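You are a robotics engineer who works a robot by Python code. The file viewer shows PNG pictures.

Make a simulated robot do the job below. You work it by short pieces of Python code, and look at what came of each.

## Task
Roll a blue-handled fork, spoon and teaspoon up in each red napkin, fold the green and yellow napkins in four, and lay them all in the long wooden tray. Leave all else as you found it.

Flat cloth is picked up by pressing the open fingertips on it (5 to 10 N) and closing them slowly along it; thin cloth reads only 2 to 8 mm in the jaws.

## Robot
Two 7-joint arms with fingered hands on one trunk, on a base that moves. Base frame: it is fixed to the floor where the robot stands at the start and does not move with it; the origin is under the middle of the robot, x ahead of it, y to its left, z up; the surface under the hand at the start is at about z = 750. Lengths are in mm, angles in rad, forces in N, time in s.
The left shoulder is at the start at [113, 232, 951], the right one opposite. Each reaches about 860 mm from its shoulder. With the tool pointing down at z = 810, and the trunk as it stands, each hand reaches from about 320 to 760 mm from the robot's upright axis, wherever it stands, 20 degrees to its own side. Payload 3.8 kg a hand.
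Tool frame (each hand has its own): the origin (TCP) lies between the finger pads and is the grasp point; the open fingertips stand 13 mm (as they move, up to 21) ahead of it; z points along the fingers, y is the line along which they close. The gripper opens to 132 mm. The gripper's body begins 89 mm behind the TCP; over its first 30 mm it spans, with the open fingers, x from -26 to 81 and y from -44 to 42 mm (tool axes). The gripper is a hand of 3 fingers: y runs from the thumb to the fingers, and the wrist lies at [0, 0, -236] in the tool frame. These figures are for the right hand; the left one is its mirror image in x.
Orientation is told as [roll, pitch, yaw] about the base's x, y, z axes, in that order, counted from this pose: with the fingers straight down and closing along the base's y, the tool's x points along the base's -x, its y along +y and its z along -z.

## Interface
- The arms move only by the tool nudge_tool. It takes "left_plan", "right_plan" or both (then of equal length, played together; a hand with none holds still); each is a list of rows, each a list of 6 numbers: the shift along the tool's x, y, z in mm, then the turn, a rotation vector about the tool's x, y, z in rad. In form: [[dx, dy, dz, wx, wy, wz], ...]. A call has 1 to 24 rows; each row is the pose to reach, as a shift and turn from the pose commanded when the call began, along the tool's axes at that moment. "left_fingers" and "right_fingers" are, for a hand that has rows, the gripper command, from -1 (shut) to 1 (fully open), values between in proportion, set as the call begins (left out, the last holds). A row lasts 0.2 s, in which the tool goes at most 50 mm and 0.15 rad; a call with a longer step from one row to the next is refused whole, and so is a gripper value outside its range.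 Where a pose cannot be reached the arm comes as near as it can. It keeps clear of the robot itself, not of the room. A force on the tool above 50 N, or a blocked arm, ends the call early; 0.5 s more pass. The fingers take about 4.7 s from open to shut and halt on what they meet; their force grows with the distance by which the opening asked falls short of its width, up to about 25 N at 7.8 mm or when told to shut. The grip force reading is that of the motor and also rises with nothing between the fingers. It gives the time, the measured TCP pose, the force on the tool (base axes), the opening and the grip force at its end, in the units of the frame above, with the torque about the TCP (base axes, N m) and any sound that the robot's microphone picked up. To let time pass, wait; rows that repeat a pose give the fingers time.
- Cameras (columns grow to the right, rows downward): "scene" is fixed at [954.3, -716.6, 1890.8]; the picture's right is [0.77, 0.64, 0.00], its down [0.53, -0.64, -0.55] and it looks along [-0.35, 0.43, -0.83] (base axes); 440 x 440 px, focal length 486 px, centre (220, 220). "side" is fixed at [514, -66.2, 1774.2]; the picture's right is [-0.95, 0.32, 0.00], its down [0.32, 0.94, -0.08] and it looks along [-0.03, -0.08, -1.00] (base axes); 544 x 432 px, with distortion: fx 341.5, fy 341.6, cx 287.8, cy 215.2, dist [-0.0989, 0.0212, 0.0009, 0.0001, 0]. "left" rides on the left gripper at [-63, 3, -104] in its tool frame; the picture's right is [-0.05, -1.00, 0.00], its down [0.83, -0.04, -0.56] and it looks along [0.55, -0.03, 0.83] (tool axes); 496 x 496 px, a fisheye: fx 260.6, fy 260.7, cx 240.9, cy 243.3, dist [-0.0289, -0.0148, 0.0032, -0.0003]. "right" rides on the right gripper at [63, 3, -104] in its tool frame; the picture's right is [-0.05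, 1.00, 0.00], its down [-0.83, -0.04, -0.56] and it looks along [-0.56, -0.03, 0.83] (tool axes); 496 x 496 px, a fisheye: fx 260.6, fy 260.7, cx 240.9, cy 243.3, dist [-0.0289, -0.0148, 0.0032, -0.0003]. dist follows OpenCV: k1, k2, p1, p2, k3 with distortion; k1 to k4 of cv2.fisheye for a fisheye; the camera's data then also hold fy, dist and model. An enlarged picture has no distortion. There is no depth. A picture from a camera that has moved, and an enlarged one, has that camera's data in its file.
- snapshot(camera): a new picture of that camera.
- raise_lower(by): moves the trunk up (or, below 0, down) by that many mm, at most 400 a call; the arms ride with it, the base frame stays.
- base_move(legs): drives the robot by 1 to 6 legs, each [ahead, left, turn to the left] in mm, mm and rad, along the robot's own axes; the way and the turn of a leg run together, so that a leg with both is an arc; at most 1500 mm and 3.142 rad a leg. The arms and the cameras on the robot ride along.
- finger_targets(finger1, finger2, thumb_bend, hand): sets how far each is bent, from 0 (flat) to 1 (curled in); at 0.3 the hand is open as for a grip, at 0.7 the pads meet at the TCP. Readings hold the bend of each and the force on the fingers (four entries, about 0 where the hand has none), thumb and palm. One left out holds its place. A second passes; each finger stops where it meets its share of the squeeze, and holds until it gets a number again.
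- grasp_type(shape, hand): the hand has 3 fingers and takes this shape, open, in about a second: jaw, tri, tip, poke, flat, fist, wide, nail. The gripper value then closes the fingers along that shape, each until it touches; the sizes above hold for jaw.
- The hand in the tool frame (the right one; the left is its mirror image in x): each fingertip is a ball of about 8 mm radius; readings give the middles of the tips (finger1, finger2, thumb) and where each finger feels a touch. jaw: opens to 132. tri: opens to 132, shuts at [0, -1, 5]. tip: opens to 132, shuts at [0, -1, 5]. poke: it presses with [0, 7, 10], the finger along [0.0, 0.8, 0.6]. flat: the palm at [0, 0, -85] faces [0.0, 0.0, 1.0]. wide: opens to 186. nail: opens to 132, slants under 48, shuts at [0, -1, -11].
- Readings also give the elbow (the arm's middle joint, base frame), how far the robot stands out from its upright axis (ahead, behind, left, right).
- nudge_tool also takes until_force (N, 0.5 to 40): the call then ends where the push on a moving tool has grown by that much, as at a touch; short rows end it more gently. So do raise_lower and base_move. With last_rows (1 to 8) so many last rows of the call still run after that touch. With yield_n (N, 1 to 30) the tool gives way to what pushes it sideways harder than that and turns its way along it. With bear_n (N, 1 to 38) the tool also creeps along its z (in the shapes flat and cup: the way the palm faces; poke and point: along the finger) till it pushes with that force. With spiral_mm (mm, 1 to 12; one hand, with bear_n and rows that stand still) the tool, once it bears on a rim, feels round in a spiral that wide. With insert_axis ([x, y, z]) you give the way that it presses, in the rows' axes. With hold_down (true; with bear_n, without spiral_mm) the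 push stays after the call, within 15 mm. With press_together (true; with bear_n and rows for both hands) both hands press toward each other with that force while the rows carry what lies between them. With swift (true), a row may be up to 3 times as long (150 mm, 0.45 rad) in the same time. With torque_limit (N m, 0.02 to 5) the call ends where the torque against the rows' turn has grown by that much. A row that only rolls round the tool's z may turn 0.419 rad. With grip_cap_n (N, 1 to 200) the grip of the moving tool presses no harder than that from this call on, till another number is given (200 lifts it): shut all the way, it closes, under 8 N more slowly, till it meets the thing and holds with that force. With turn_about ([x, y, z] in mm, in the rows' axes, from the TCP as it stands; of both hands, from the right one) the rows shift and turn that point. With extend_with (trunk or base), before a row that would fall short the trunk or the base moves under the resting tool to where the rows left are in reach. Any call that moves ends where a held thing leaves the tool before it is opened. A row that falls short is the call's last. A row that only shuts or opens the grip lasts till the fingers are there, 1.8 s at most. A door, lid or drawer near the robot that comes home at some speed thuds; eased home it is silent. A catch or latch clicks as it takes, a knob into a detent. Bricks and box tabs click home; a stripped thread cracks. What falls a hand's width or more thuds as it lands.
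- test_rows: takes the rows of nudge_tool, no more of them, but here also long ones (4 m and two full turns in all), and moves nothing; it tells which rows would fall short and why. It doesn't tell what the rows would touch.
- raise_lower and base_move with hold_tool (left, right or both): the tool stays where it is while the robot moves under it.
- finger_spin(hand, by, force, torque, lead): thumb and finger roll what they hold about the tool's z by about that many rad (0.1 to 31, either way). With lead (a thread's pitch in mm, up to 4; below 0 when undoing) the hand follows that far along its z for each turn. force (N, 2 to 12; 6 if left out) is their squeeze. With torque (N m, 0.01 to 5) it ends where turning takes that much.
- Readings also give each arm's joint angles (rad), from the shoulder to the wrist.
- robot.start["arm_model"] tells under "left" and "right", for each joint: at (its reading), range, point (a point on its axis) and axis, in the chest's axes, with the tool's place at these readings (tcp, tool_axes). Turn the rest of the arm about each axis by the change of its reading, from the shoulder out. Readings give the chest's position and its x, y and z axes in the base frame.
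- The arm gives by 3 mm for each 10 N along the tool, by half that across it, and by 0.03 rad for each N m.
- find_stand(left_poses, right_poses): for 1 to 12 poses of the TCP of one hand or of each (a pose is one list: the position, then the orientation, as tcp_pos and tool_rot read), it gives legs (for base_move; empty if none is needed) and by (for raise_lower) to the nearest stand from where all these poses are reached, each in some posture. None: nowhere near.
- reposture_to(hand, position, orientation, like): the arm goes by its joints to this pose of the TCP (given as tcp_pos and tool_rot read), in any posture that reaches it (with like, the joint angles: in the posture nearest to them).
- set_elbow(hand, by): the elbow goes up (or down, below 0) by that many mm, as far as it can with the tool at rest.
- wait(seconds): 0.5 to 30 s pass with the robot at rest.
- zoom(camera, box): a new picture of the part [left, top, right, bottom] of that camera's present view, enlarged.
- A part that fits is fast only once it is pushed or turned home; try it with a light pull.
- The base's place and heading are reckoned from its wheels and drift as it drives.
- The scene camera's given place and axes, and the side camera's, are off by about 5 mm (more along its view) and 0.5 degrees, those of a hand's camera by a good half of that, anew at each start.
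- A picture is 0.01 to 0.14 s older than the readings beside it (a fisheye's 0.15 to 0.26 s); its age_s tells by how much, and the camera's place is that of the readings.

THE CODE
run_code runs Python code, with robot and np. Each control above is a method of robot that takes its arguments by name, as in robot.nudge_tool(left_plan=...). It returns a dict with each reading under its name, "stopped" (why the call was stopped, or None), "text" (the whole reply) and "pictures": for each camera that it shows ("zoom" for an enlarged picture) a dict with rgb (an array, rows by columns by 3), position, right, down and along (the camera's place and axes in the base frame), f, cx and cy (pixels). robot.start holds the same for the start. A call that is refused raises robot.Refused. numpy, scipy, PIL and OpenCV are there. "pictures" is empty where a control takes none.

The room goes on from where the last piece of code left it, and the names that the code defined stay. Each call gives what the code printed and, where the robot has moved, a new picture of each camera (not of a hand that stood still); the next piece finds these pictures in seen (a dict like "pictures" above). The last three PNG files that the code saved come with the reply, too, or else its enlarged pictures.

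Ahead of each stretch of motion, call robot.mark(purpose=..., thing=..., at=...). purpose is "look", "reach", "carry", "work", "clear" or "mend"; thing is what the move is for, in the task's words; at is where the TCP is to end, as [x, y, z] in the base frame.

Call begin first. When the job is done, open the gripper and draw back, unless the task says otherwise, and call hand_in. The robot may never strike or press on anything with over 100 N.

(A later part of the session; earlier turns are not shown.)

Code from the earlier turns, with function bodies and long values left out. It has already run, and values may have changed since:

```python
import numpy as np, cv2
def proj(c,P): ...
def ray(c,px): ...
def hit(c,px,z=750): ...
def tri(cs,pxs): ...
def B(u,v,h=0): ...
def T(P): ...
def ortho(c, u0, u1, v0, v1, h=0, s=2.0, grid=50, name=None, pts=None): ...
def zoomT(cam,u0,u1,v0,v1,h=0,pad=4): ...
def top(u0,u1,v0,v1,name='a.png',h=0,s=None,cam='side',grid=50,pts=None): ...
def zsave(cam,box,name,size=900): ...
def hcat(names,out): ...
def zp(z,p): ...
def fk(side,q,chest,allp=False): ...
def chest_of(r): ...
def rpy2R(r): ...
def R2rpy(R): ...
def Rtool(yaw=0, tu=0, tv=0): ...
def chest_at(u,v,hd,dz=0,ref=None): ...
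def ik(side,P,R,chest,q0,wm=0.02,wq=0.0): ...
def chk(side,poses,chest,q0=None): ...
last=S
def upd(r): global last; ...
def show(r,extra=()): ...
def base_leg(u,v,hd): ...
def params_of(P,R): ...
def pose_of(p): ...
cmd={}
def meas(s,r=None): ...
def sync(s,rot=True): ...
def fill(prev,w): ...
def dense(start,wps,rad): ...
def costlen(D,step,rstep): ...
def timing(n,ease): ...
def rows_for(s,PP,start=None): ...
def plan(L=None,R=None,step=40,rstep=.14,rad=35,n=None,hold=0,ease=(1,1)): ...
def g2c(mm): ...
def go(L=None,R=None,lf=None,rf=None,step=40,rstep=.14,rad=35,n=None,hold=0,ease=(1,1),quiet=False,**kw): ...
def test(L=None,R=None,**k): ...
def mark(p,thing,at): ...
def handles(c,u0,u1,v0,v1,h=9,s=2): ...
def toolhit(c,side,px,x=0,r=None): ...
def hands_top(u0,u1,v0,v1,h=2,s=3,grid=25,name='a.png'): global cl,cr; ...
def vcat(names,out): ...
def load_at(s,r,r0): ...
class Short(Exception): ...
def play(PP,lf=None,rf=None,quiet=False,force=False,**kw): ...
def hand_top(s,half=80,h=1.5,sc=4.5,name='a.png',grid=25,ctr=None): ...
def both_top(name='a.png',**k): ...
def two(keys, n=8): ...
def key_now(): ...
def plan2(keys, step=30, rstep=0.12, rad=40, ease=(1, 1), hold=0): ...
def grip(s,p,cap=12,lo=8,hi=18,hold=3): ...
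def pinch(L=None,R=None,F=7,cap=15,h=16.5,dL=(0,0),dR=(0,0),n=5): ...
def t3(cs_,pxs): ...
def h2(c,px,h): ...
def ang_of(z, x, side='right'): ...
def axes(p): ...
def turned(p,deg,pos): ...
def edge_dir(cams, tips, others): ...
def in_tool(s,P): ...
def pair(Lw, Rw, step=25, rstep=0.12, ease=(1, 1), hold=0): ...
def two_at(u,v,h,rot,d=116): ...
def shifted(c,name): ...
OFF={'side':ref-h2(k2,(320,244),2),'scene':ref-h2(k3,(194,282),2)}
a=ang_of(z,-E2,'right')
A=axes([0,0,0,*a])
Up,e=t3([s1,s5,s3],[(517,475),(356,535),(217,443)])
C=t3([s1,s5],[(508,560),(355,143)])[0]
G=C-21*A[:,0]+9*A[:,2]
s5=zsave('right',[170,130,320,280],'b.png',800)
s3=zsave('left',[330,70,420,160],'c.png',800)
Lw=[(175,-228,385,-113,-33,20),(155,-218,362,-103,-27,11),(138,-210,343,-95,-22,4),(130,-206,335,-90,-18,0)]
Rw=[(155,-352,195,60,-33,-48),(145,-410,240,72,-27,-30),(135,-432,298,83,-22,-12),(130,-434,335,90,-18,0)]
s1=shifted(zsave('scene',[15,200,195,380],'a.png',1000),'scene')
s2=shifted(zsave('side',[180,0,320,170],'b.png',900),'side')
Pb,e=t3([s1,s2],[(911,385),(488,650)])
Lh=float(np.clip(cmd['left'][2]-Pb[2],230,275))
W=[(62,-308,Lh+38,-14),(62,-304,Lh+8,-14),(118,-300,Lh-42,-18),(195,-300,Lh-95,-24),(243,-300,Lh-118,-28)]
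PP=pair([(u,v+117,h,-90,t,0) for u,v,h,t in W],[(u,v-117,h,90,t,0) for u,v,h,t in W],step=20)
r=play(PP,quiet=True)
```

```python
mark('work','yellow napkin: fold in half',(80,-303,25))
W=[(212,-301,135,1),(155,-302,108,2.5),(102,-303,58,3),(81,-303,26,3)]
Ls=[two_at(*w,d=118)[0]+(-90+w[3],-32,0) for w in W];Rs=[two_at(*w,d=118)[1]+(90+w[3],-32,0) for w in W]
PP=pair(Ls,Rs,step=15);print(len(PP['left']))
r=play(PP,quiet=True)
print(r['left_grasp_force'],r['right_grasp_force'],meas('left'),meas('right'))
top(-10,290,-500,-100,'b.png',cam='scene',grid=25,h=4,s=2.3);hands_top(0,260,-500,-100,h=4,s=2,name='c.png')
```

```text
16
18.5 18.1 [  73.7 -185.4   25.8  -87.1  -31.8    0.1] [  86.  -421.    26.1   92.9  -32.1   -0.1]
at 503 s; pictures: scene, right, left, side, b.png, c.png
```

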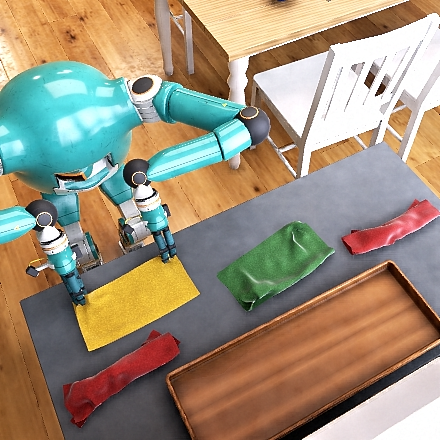

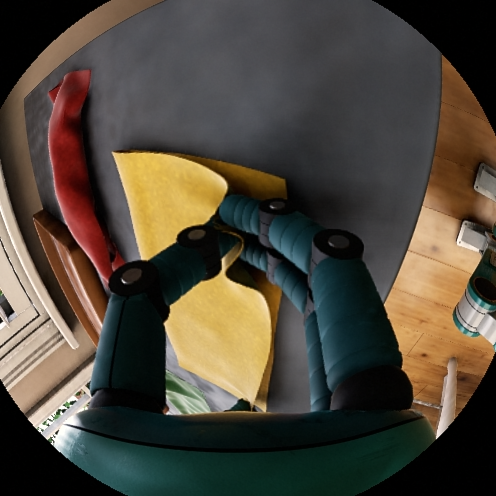

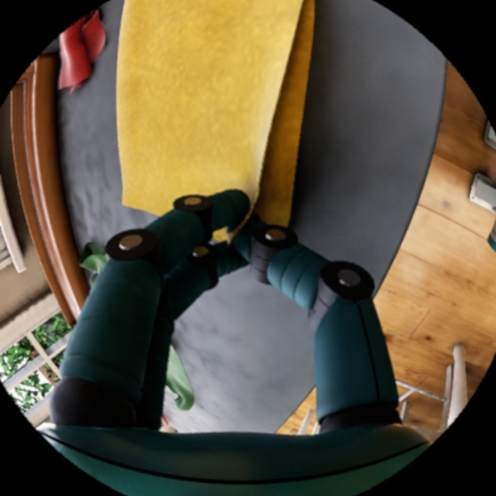

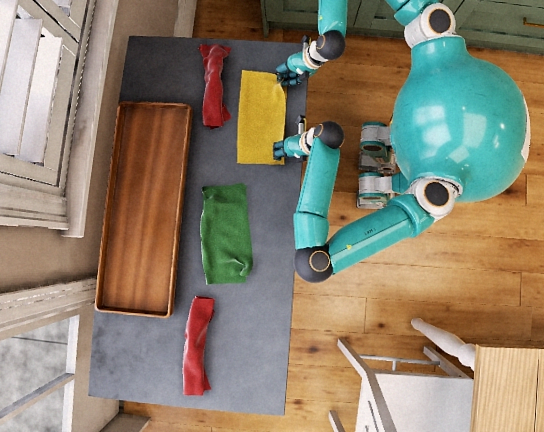

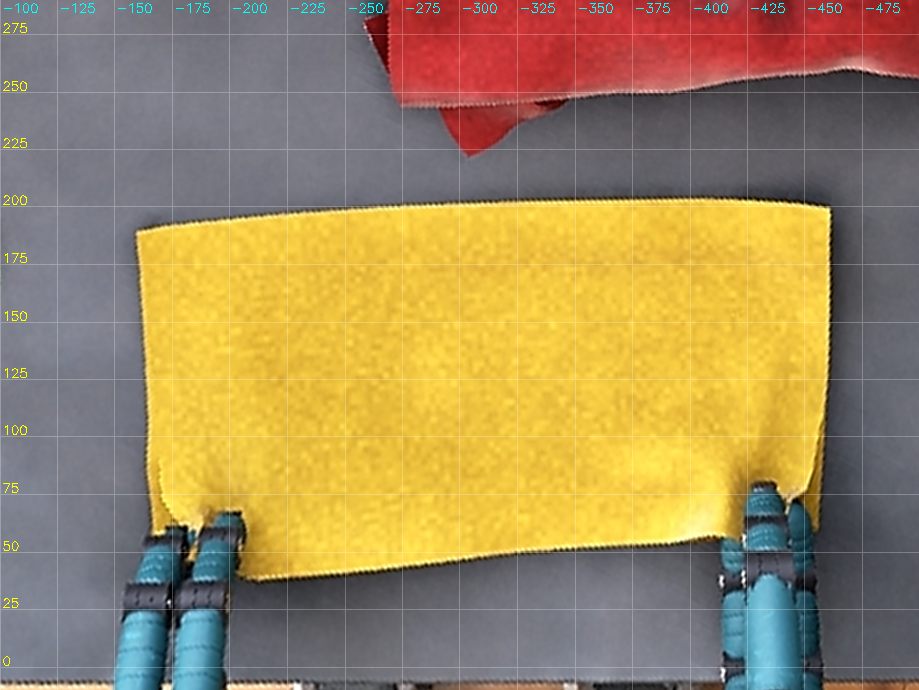

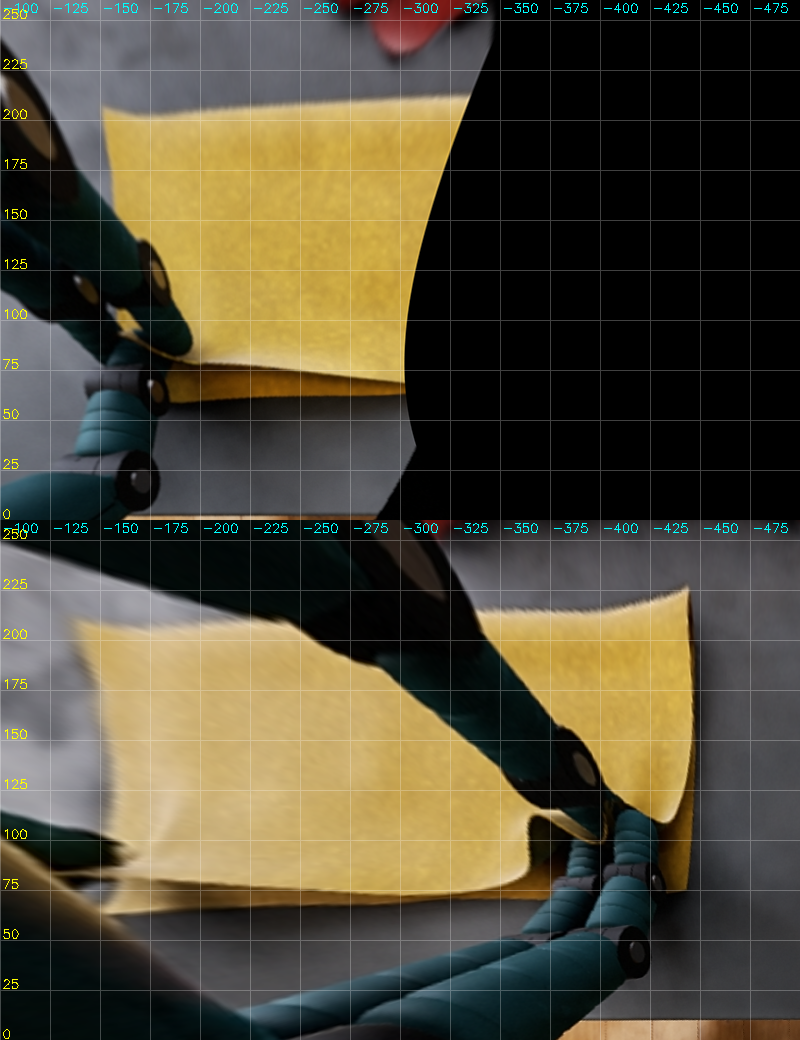

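```python
mark('clear','yellow napkin',(50,-303,115))
L0=cmd['left'].copy();R0_=cmd['right'].copy()
r=go(L=[L0+[-1,0,3,0,0,0]],R=[R0_+[-1,0,3,0,0,0]],lf=20,rf=20,n=2,hold=2,quiet=True)
r=go(L=[L0+[-28,4,12,0,0,0],L0+[-38,8,60,8,12,0],(45,-180,125,-55,-3,0)],R=[R0_+[-28,-4,12,0,0,0],R0_+[-38,-8,60,-8,12,0],(45,-470,125,55,-3,0)],step=20,rad=15,lf=36,rf=36,quiet=True)
top(-10,290,-500,-100,'b.png',cam='scene',grid=25,h=4,s=2.3)
mark('reach','middles of the green and yellow napkins',(180,-120,20))
r=upd(robot.base_move(legs=[base_leg(-238,-30,0)]));print(r['stopped'])
sync('left');sync('right');print(cmd,last['stands out'])
top(-10,360,-500,260,'a.png',cam='side',grid=25,h=4,s=1.4)
```

```text
None
{'left': array([215.9,  77.1, 125.3, -55.6,  -3.3,   0. ]), 'right': array([ 213.8, -213.2,  125.1,   54.7,   -2.8,   -0.2])} [520.0, 300.0, 450.0, 520.0]
at 510 s; pictures: scene, right, left, side, b.png, a.png
```

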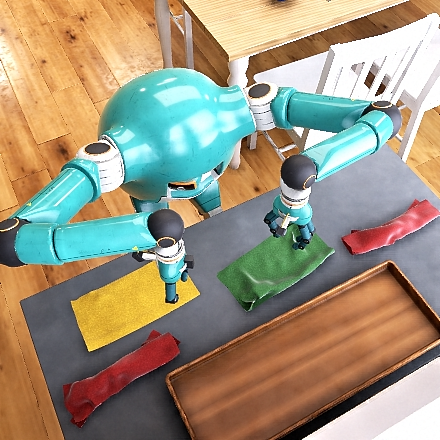

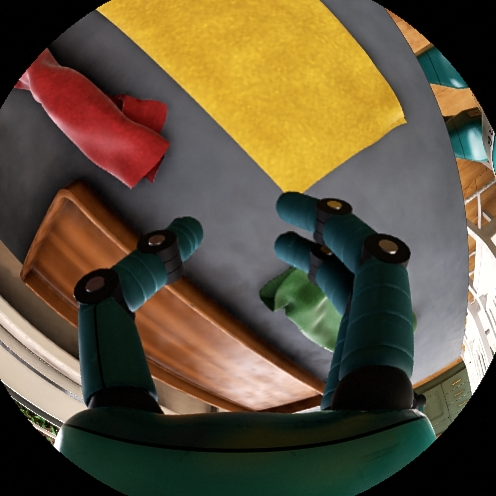

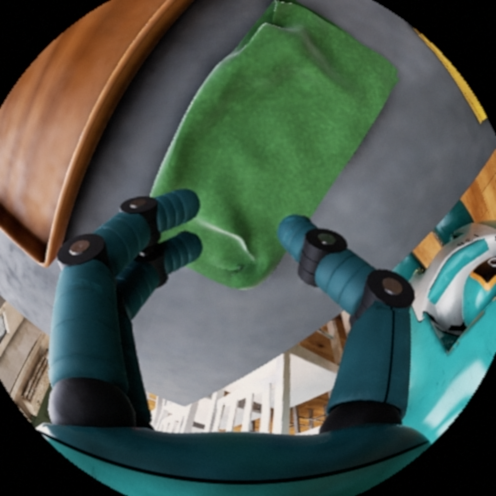

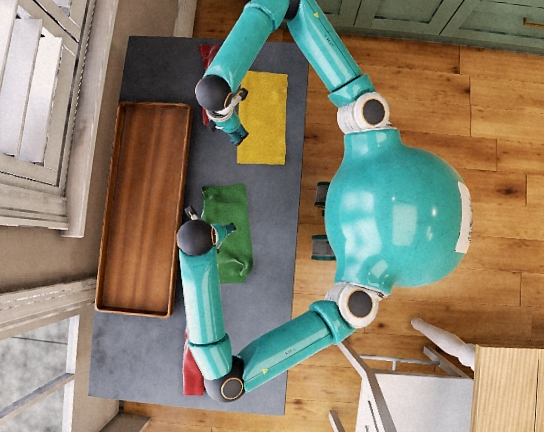

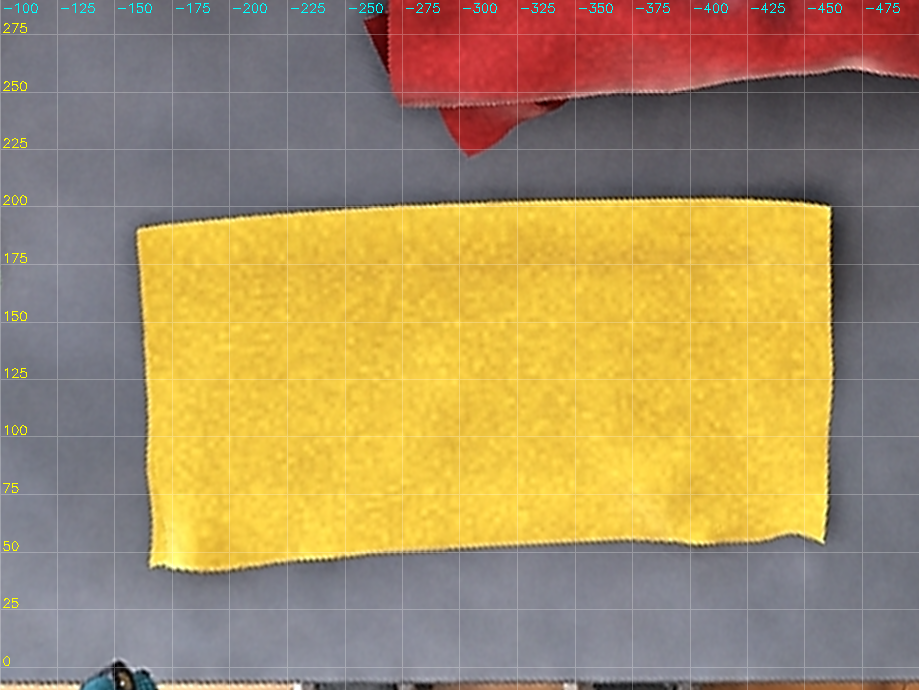

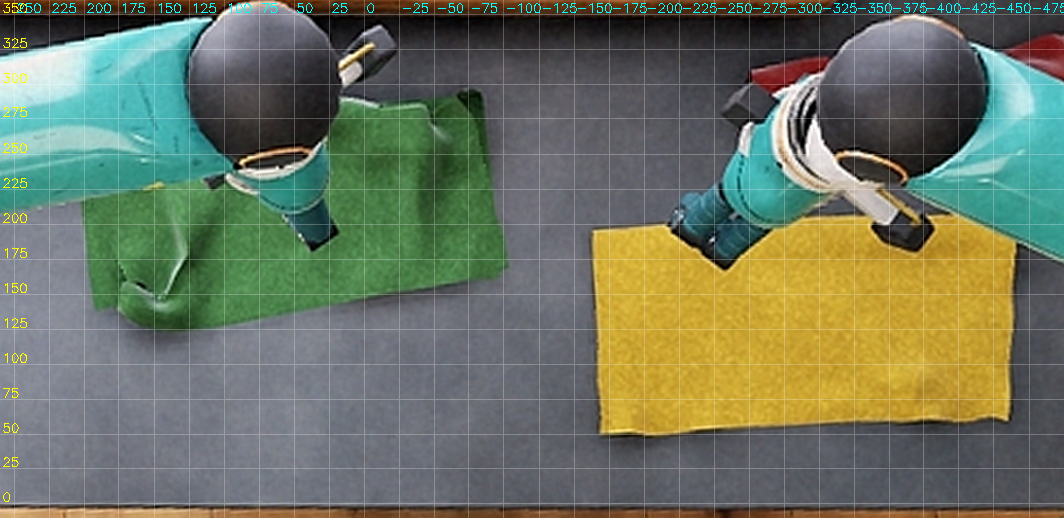

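```python
import inspect
print(cmd, meas('left'), meas('right'))
top(-20,620,-600,600,'a.png',h=0,s=1.0,cam='side',grid=50)
```

```text
{'left': array([215.9,  77.1, 125.3, -55.6,  -3.3,   0. ]), 'right': array([ 213.8, -213.2,  125.1,   54.7,   -2.8,   -0.2])} [215.9  77.1 125.3 -55.6  -3.3   0. ] [ 213.8 -213.2  125.1   54.7   -2.8   -0.2]
at 510 s; pictures: a.png
```

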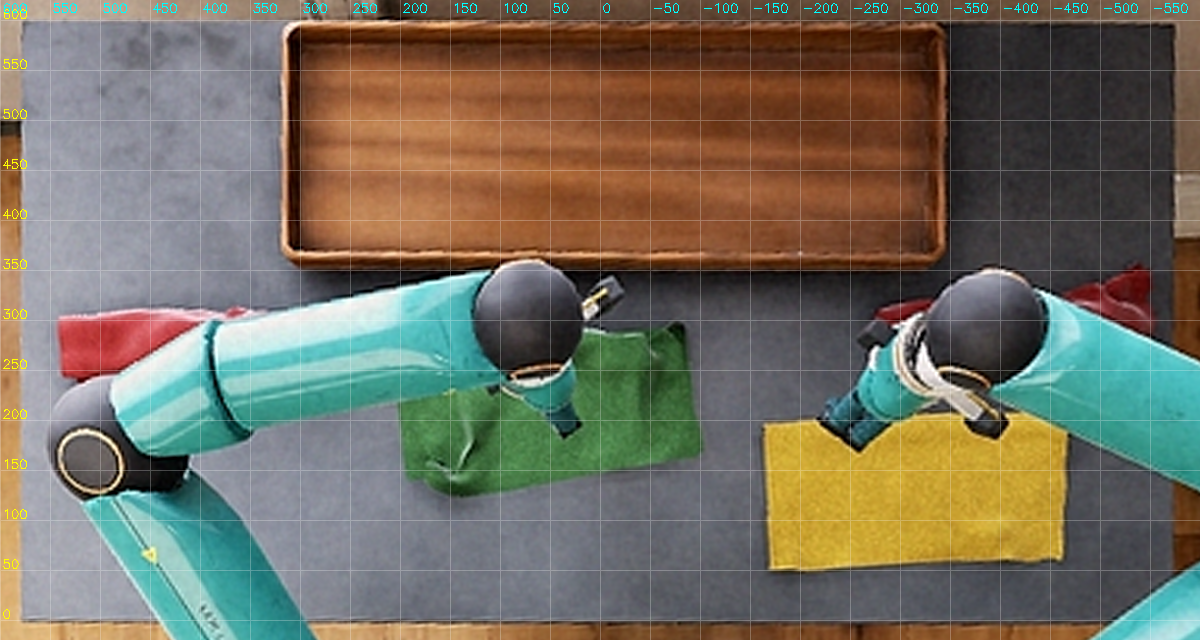

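```python
cl=robot.snapshot(camera='left')['pictures']['left'];cr=robot.snapshot(camera='right')['pictures']['right']
ortho(cl,90,340,-130,250,2,3,25,'a.png')
ortho(cr,20,270,-490,-110,2,3,25,'b.png')
top(-20,360,-500,260,'c.png',h=2,s=1.5,cam='scene',grid=50)
print(OFF)
```

```text
{'side': array([6. , 9.1, 0. ]), 'scene': array([11.1,  5. ,  0. ])}
at 510 s; pictures: a.png, b.png, c.png
```

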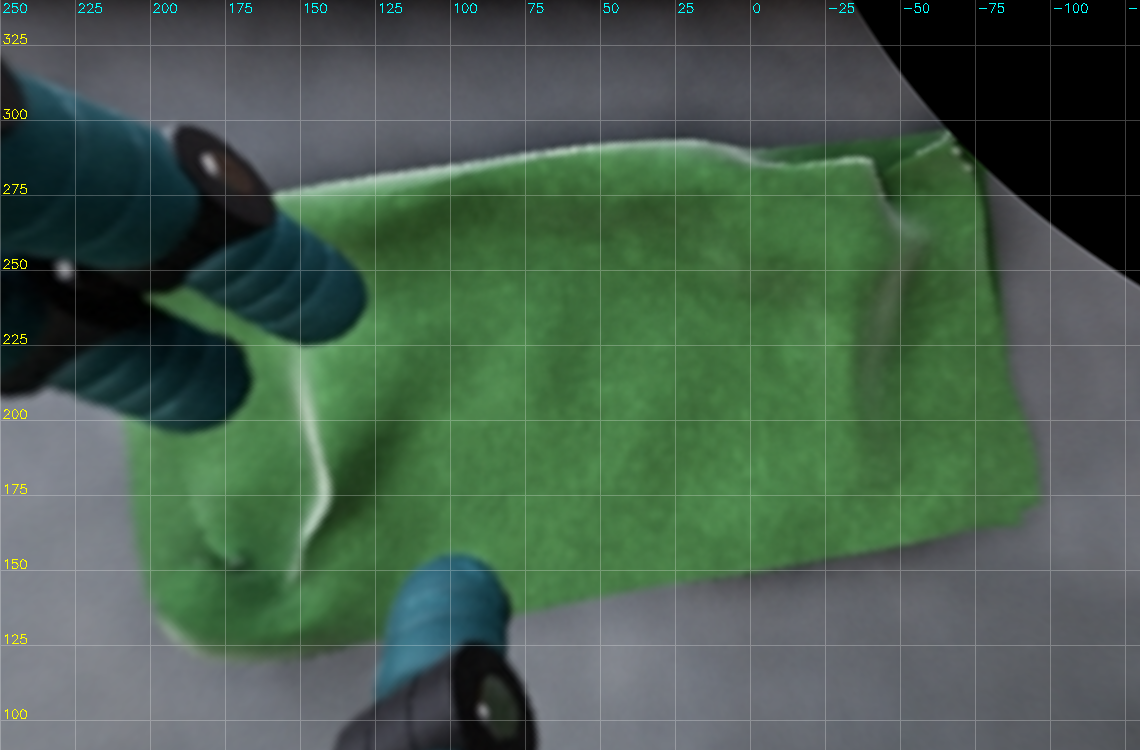

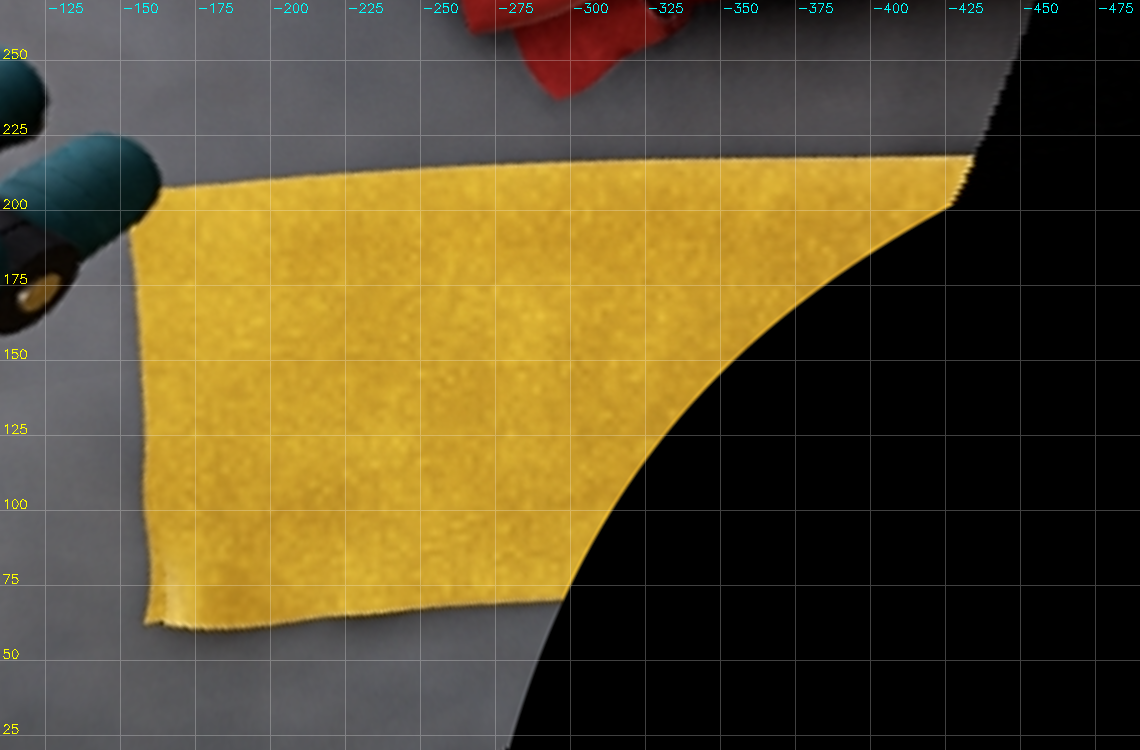

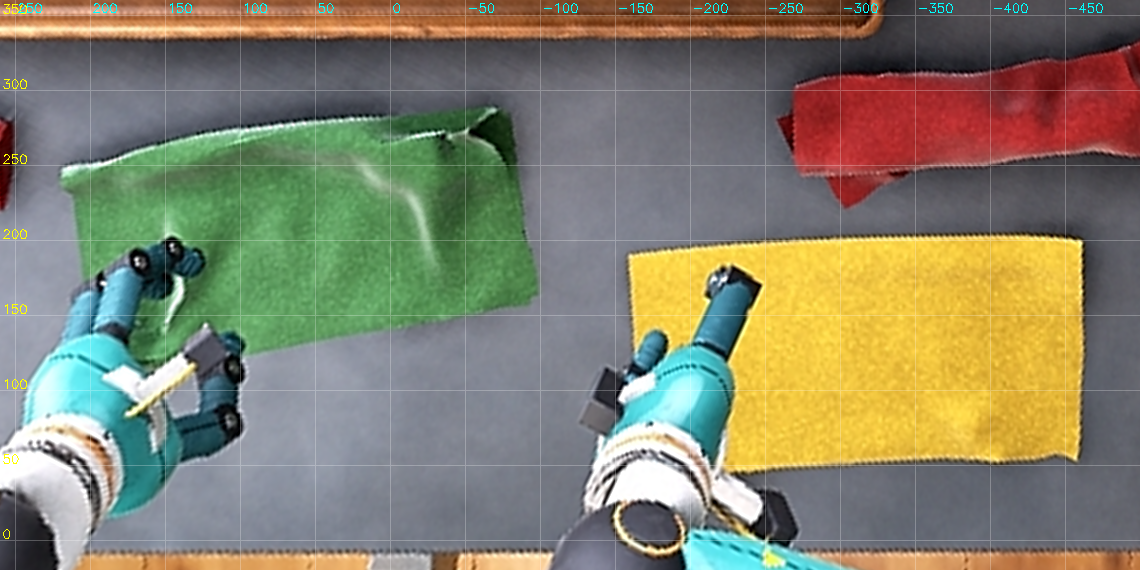

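```python
print(cmd, meas('left'), meas('right'))
test(L=[(212,65,70,7,0,0),(212,65,14,7,0,0),(212,65,215,7,0,0)],R=[(143,-305,70,2,0,0),(143,-305,14,2,0,0),(143,-305,215,2,0,0)])
mark('reach','green and yellow napkins',(212,65,14))
r=go(L=[(212,65,70,7,0,0)],R=[(143,-305,70,2,0,0)],rstep=.14,quiet=True)
cl=robot.snapshot(camera='left')['pictures']['left'];cr=robot.snapshot(camera='right')['pictures']['right']
ortho(cl,90,340,-130,250,2,3,25,'a.png')
ortho(cr,20,270,-490,-110,2,3,25,'b.png')
print(meas('left'),meas('right'),r['left_opening'],r['right_opening'])
```

```text
{'left': array([215.9,  77.1, 125.3, -55.6,  -3.3,   0. ]), 'right': array([ 213.8, -213.2,  125.1,   54.7,   -2.8,   -0.2])} [215.9  77.1 125.3 -55.6  -3.3   0. ] [ 213.8 -213.2  125.1   54.7   -2.8   -0.2]
N 15 every row is in reach
left fingertips at the last pose, as now bent (base frame): [[705.0, -120.0, 960.0], [682.0, -114.0, 960.0], [680.0, -168.0, 961.0]]
right fingertips at the last pose, as now bent (base frame): [[479.0, -428.0, 960.0], [501.0, -437.0, 960.0], [471.0, -482.0, 961.0]]
[212.8  65.3  69.6   7.1  -0.1   0.1] [ 143.5 -303.8   69.4    1.9   -0.    -0. ] 35.3 36.7
at 512 s; pictures: scene, right, left, side, a.png, b.png
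```

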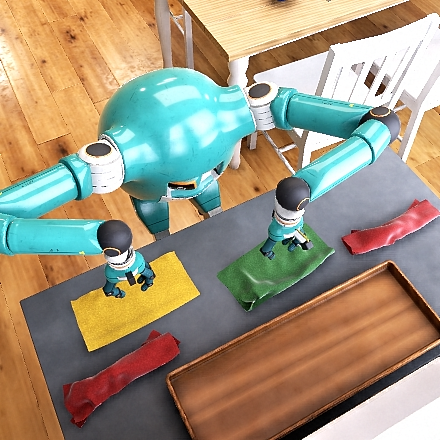

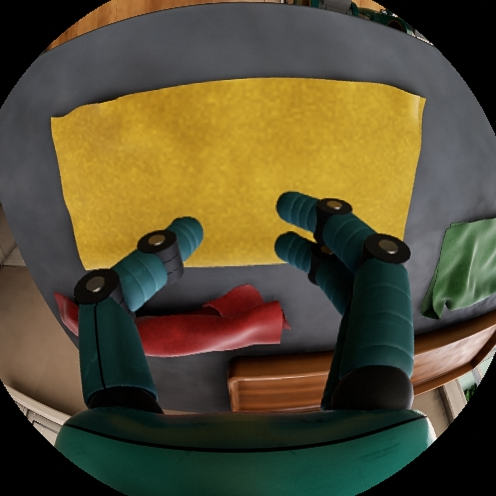

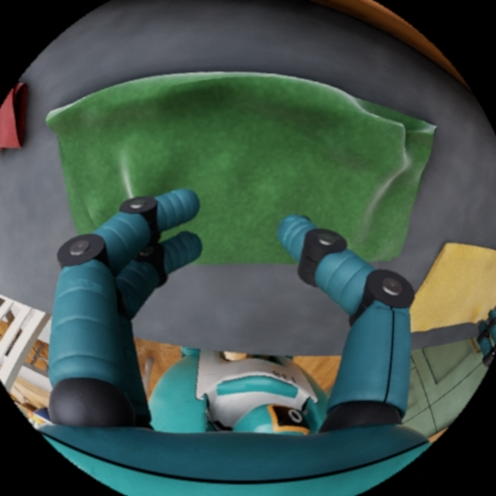

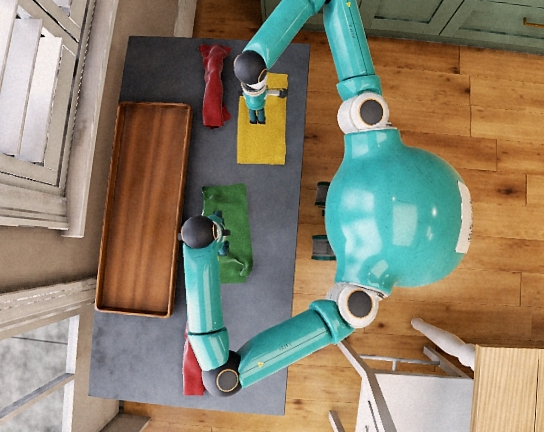

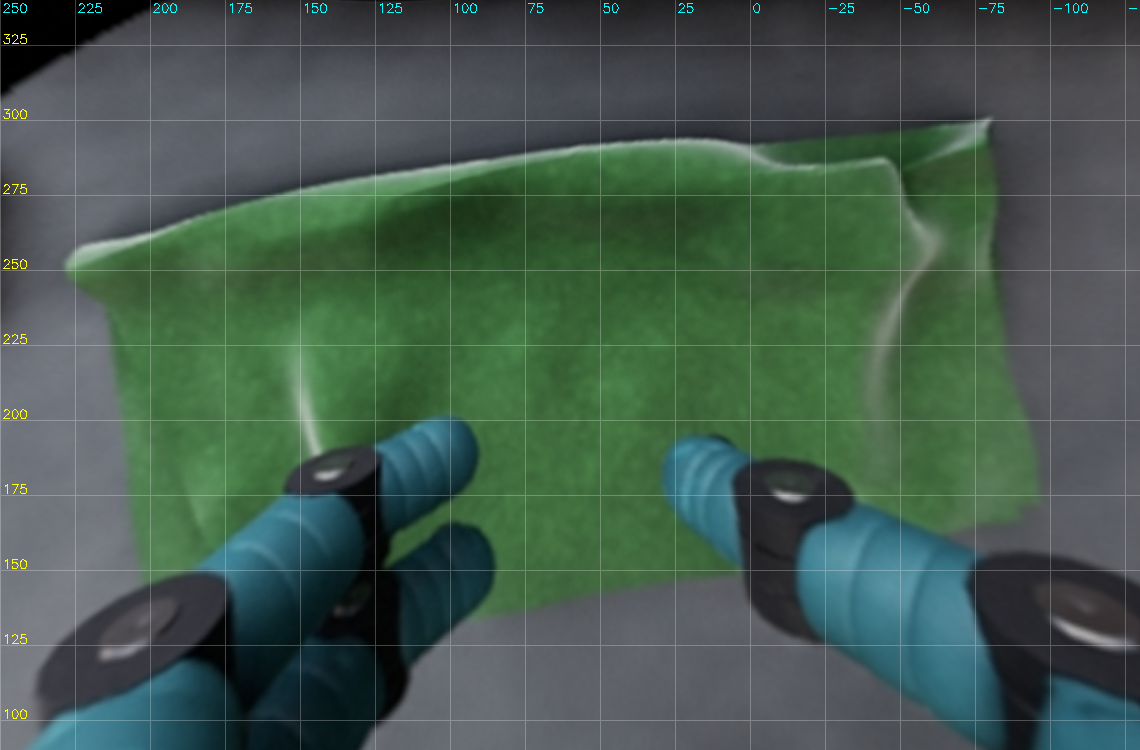

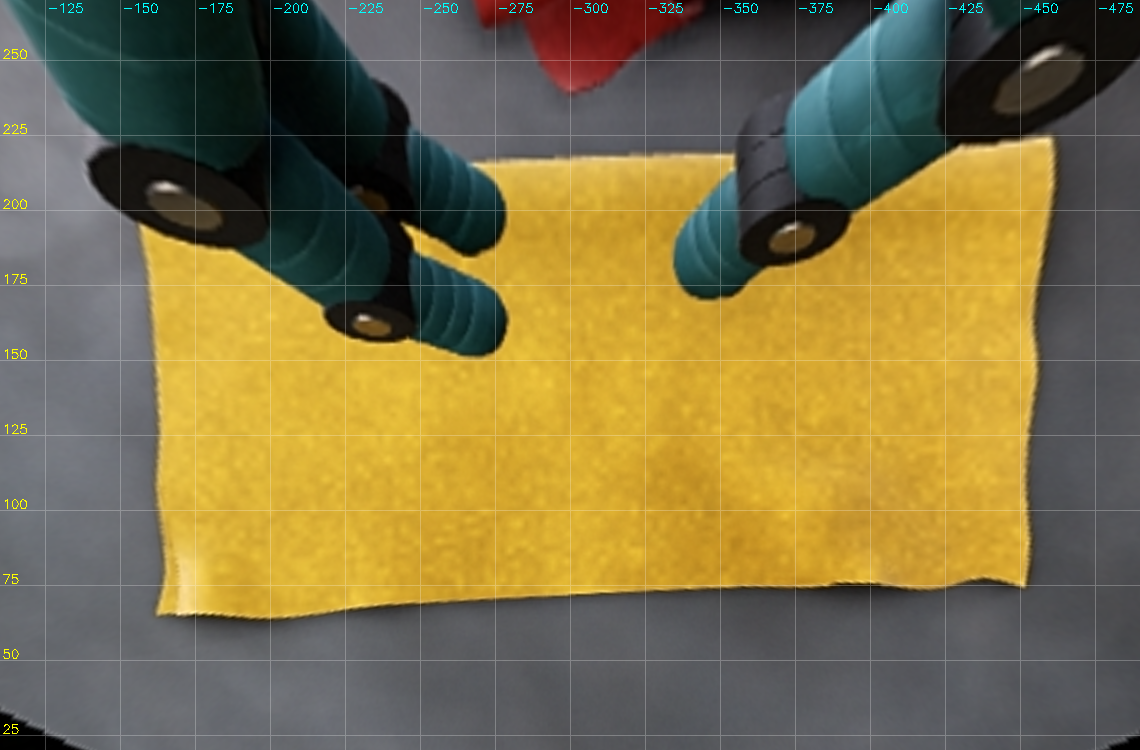

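```python
mark('reach','green and yellow napkins',(214,62,14))
r=pinch(L=(214,62,7,0),R=(144.5,-308.5,1.5,0),F=7,cap=15,h=17.5)
if min(r['left_grasp_force'],r['right_grasp_force'])<12:
    r=go(L=[cmd['left']],R=[cmd['right']],hold=5,bear_n=7,quiet=True)
show(r)
hands_top(40,320,-480,240,h=2,s=1.6,grid=50,name='a.png')
```

```text
left dF [0.3 0.6 7.2] dM [0.085, 0.003, -0.01] load centre du,dv -1 11
right dF [-0.6 -0.2  9.8] dM [0.101, 0.096, 0.0] load centre du,dv -9 11
left [214.8  62.9  13.8   6.9  -0.2   0.1] [[-12.0, 3.4, 4.4], [11.6, 9.9, 4.8], [0.3, -9.8, 3.1]] 15.2
right [ 144.6 -307.    13.8    1.5    0.1    0.1] [[12.2, 2.6, 3.6], [-12.0, 5.5, 2.2], [-0.1, -10.3, 1.0]] 15.5
t=519.6 stopped: None
  left T [214.8  62.9  13.8] z [0.0, -0.0, -1.0] y [-0.12, 0.99, -0.0] F [0.5, 0.2, 6.9] open 4.1 grip 15.2 ff [0.0, 0.0, 0.1, 0.0, 0.0, 0.0]
  right T [ 144.6 -307.    13.8] z [-0.0, -0.0, -1.0] y [-0.03, 1.0, -0.0] F [-1.4, 1.1, 7.2] open 7.2 grip 15.5 ff [0.1, 0.1, 0.1, 0.0, 0.1, 0.0]
  | left joints allow a turn about the tool's z of: [2.967, -2.967]
  | right joints allow a turn about the tool's z of: [3.491, -2.443]
at 520 s; pictures: scene, right, left, side, a.png
```

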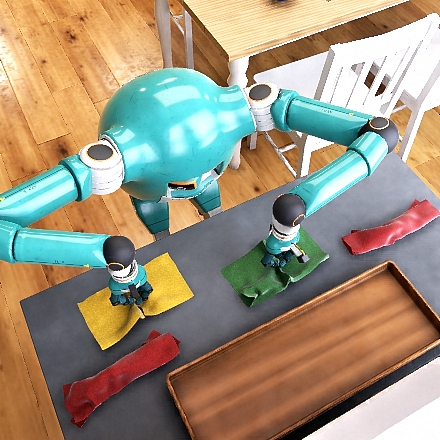

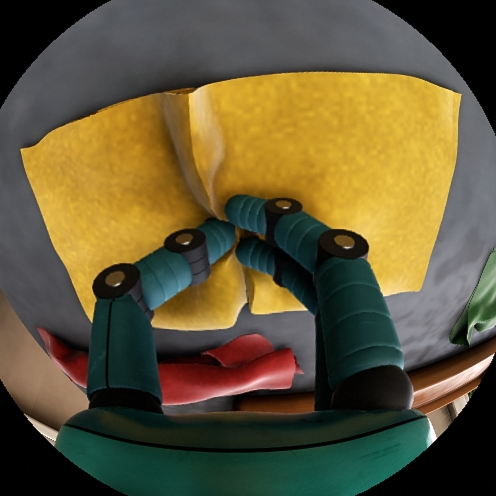

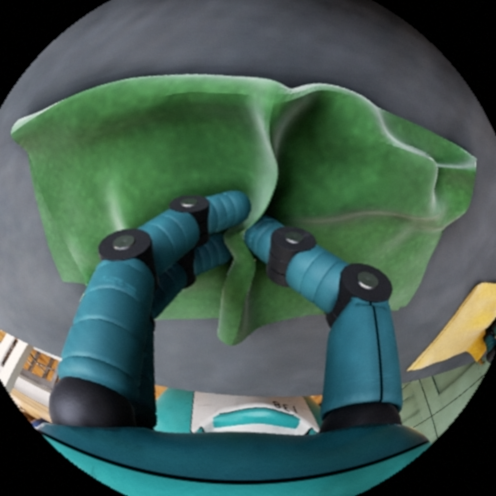

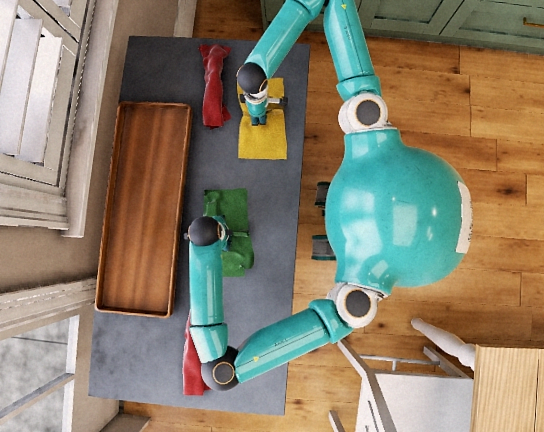

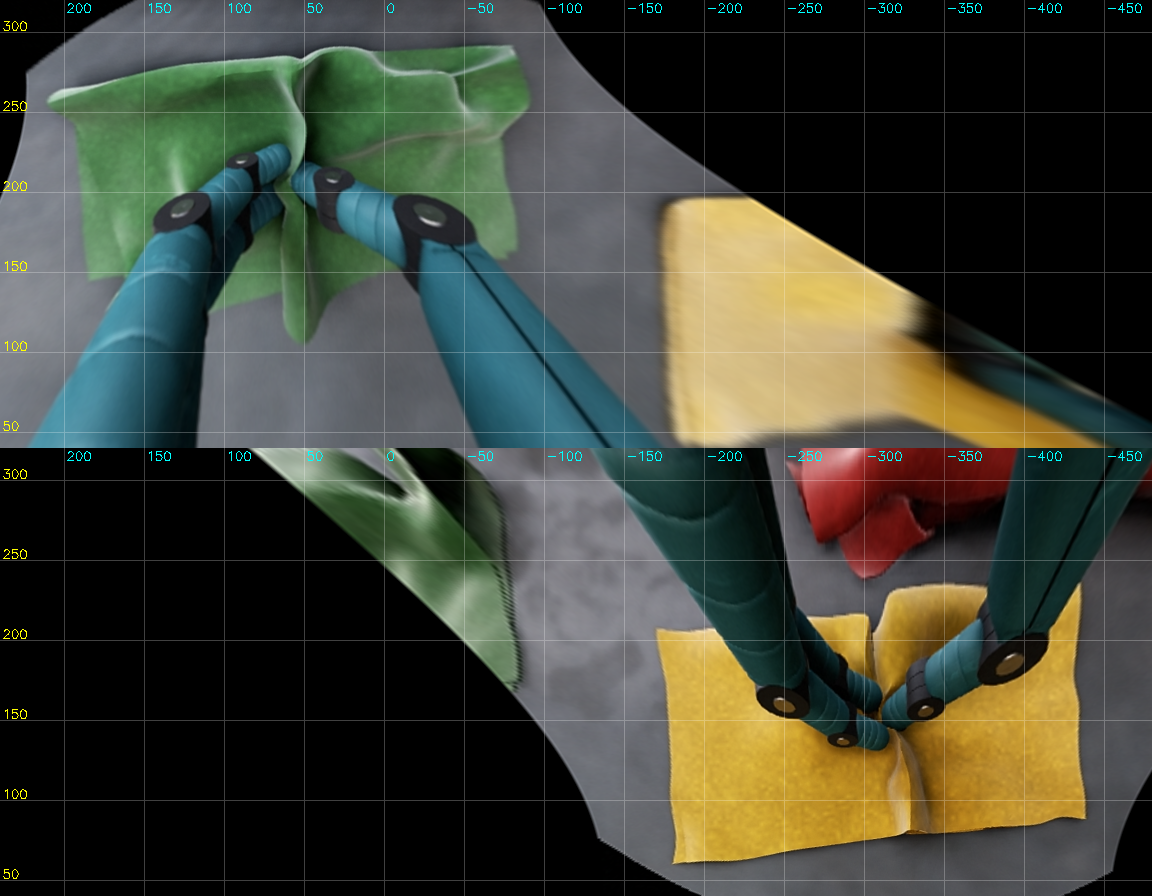

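```python
mark('work','green and yellow napkins: fold in four',(214,62,175))
r=go(L=[(214.5,62.5,75,7,0,0)],R=[(144.5,-307.5,75,1.5,0,0)],step=14,quiet=True)
show(r)
zsave('scene',(60,230,340,380),'a.png',1100)
```

```text
t=521.2 stopped: None
  left T [214.1  62.6  74.1] z [0.0, -0.0, -1.0] y [-0.12, 0.99, -0.0] F [0.0, -0.2, 0.5] open 2.4 grip 14.7 ff [0.1, 0.0, 0.0, 0.0, 0.0, 0.0]
  right T [ 144.5 -308.2   74.3] z [-0.0, -0.0, -1.0] y [-0.03, 1.0, 0.0] F [-0.5, 0.0, -0.8] open 2.2 grip 14.9 ff [0.0, 0.0, 0.0, 0.1, 0.0, 0.0]
  | left joints allow a turn about the tool's z of: [2.967, -3.142]
  | right joints allow a turn about the tool's z of: [3.491, -2.443]
at 521 s; pictures: scene, right, left, side, a.png
```

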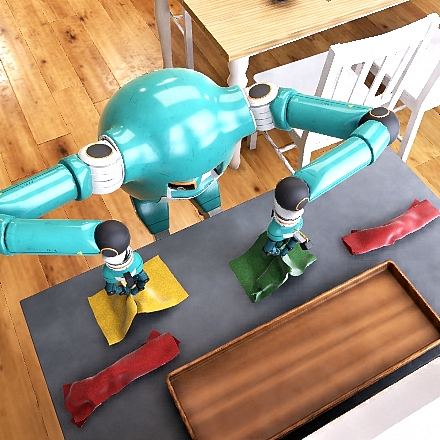

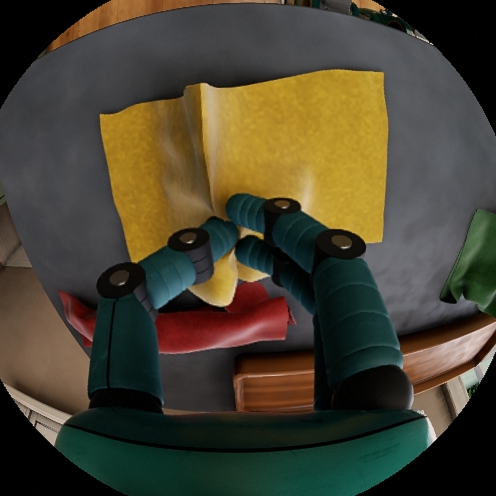

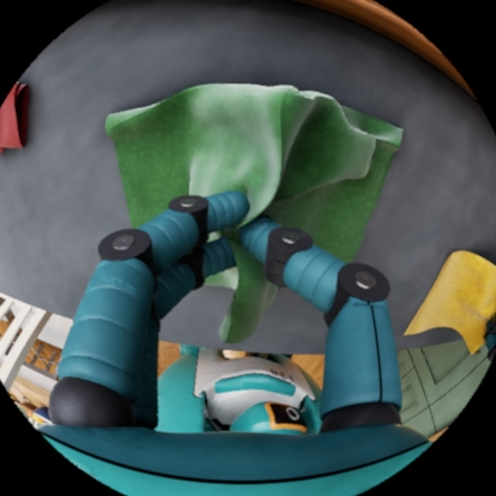

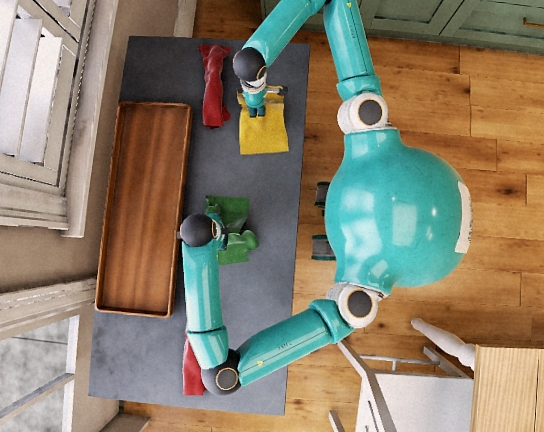

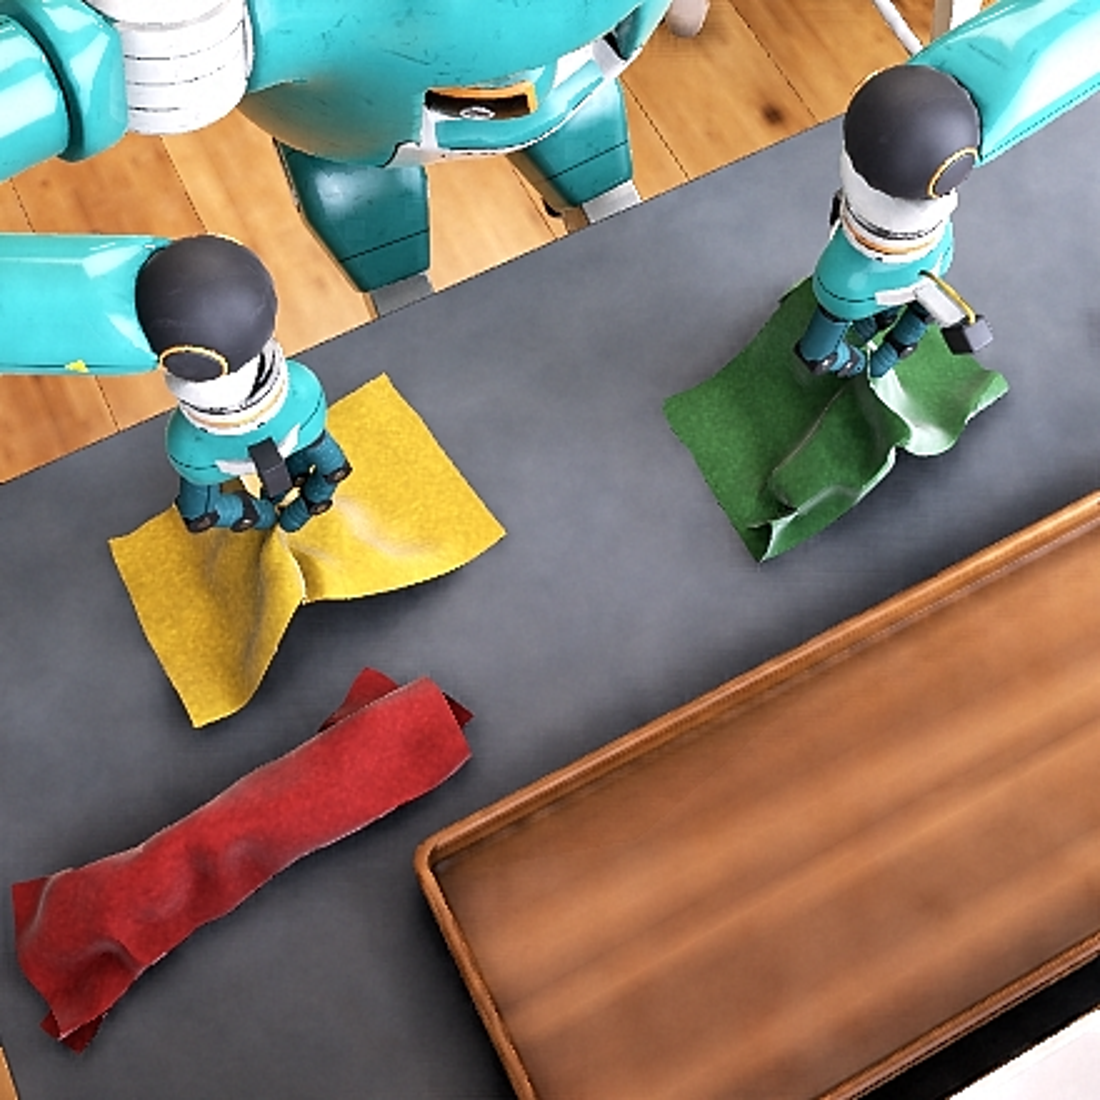

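```python
zsave('side',(180,180,280,280),'a.png',900)
zsave('left',(130,200,350,380),'b.png',900)
zsave('right',(100,60,320,330),'c.png',900)
```

```text
at 521 s; pictures: a.png, b.png, c.png
```

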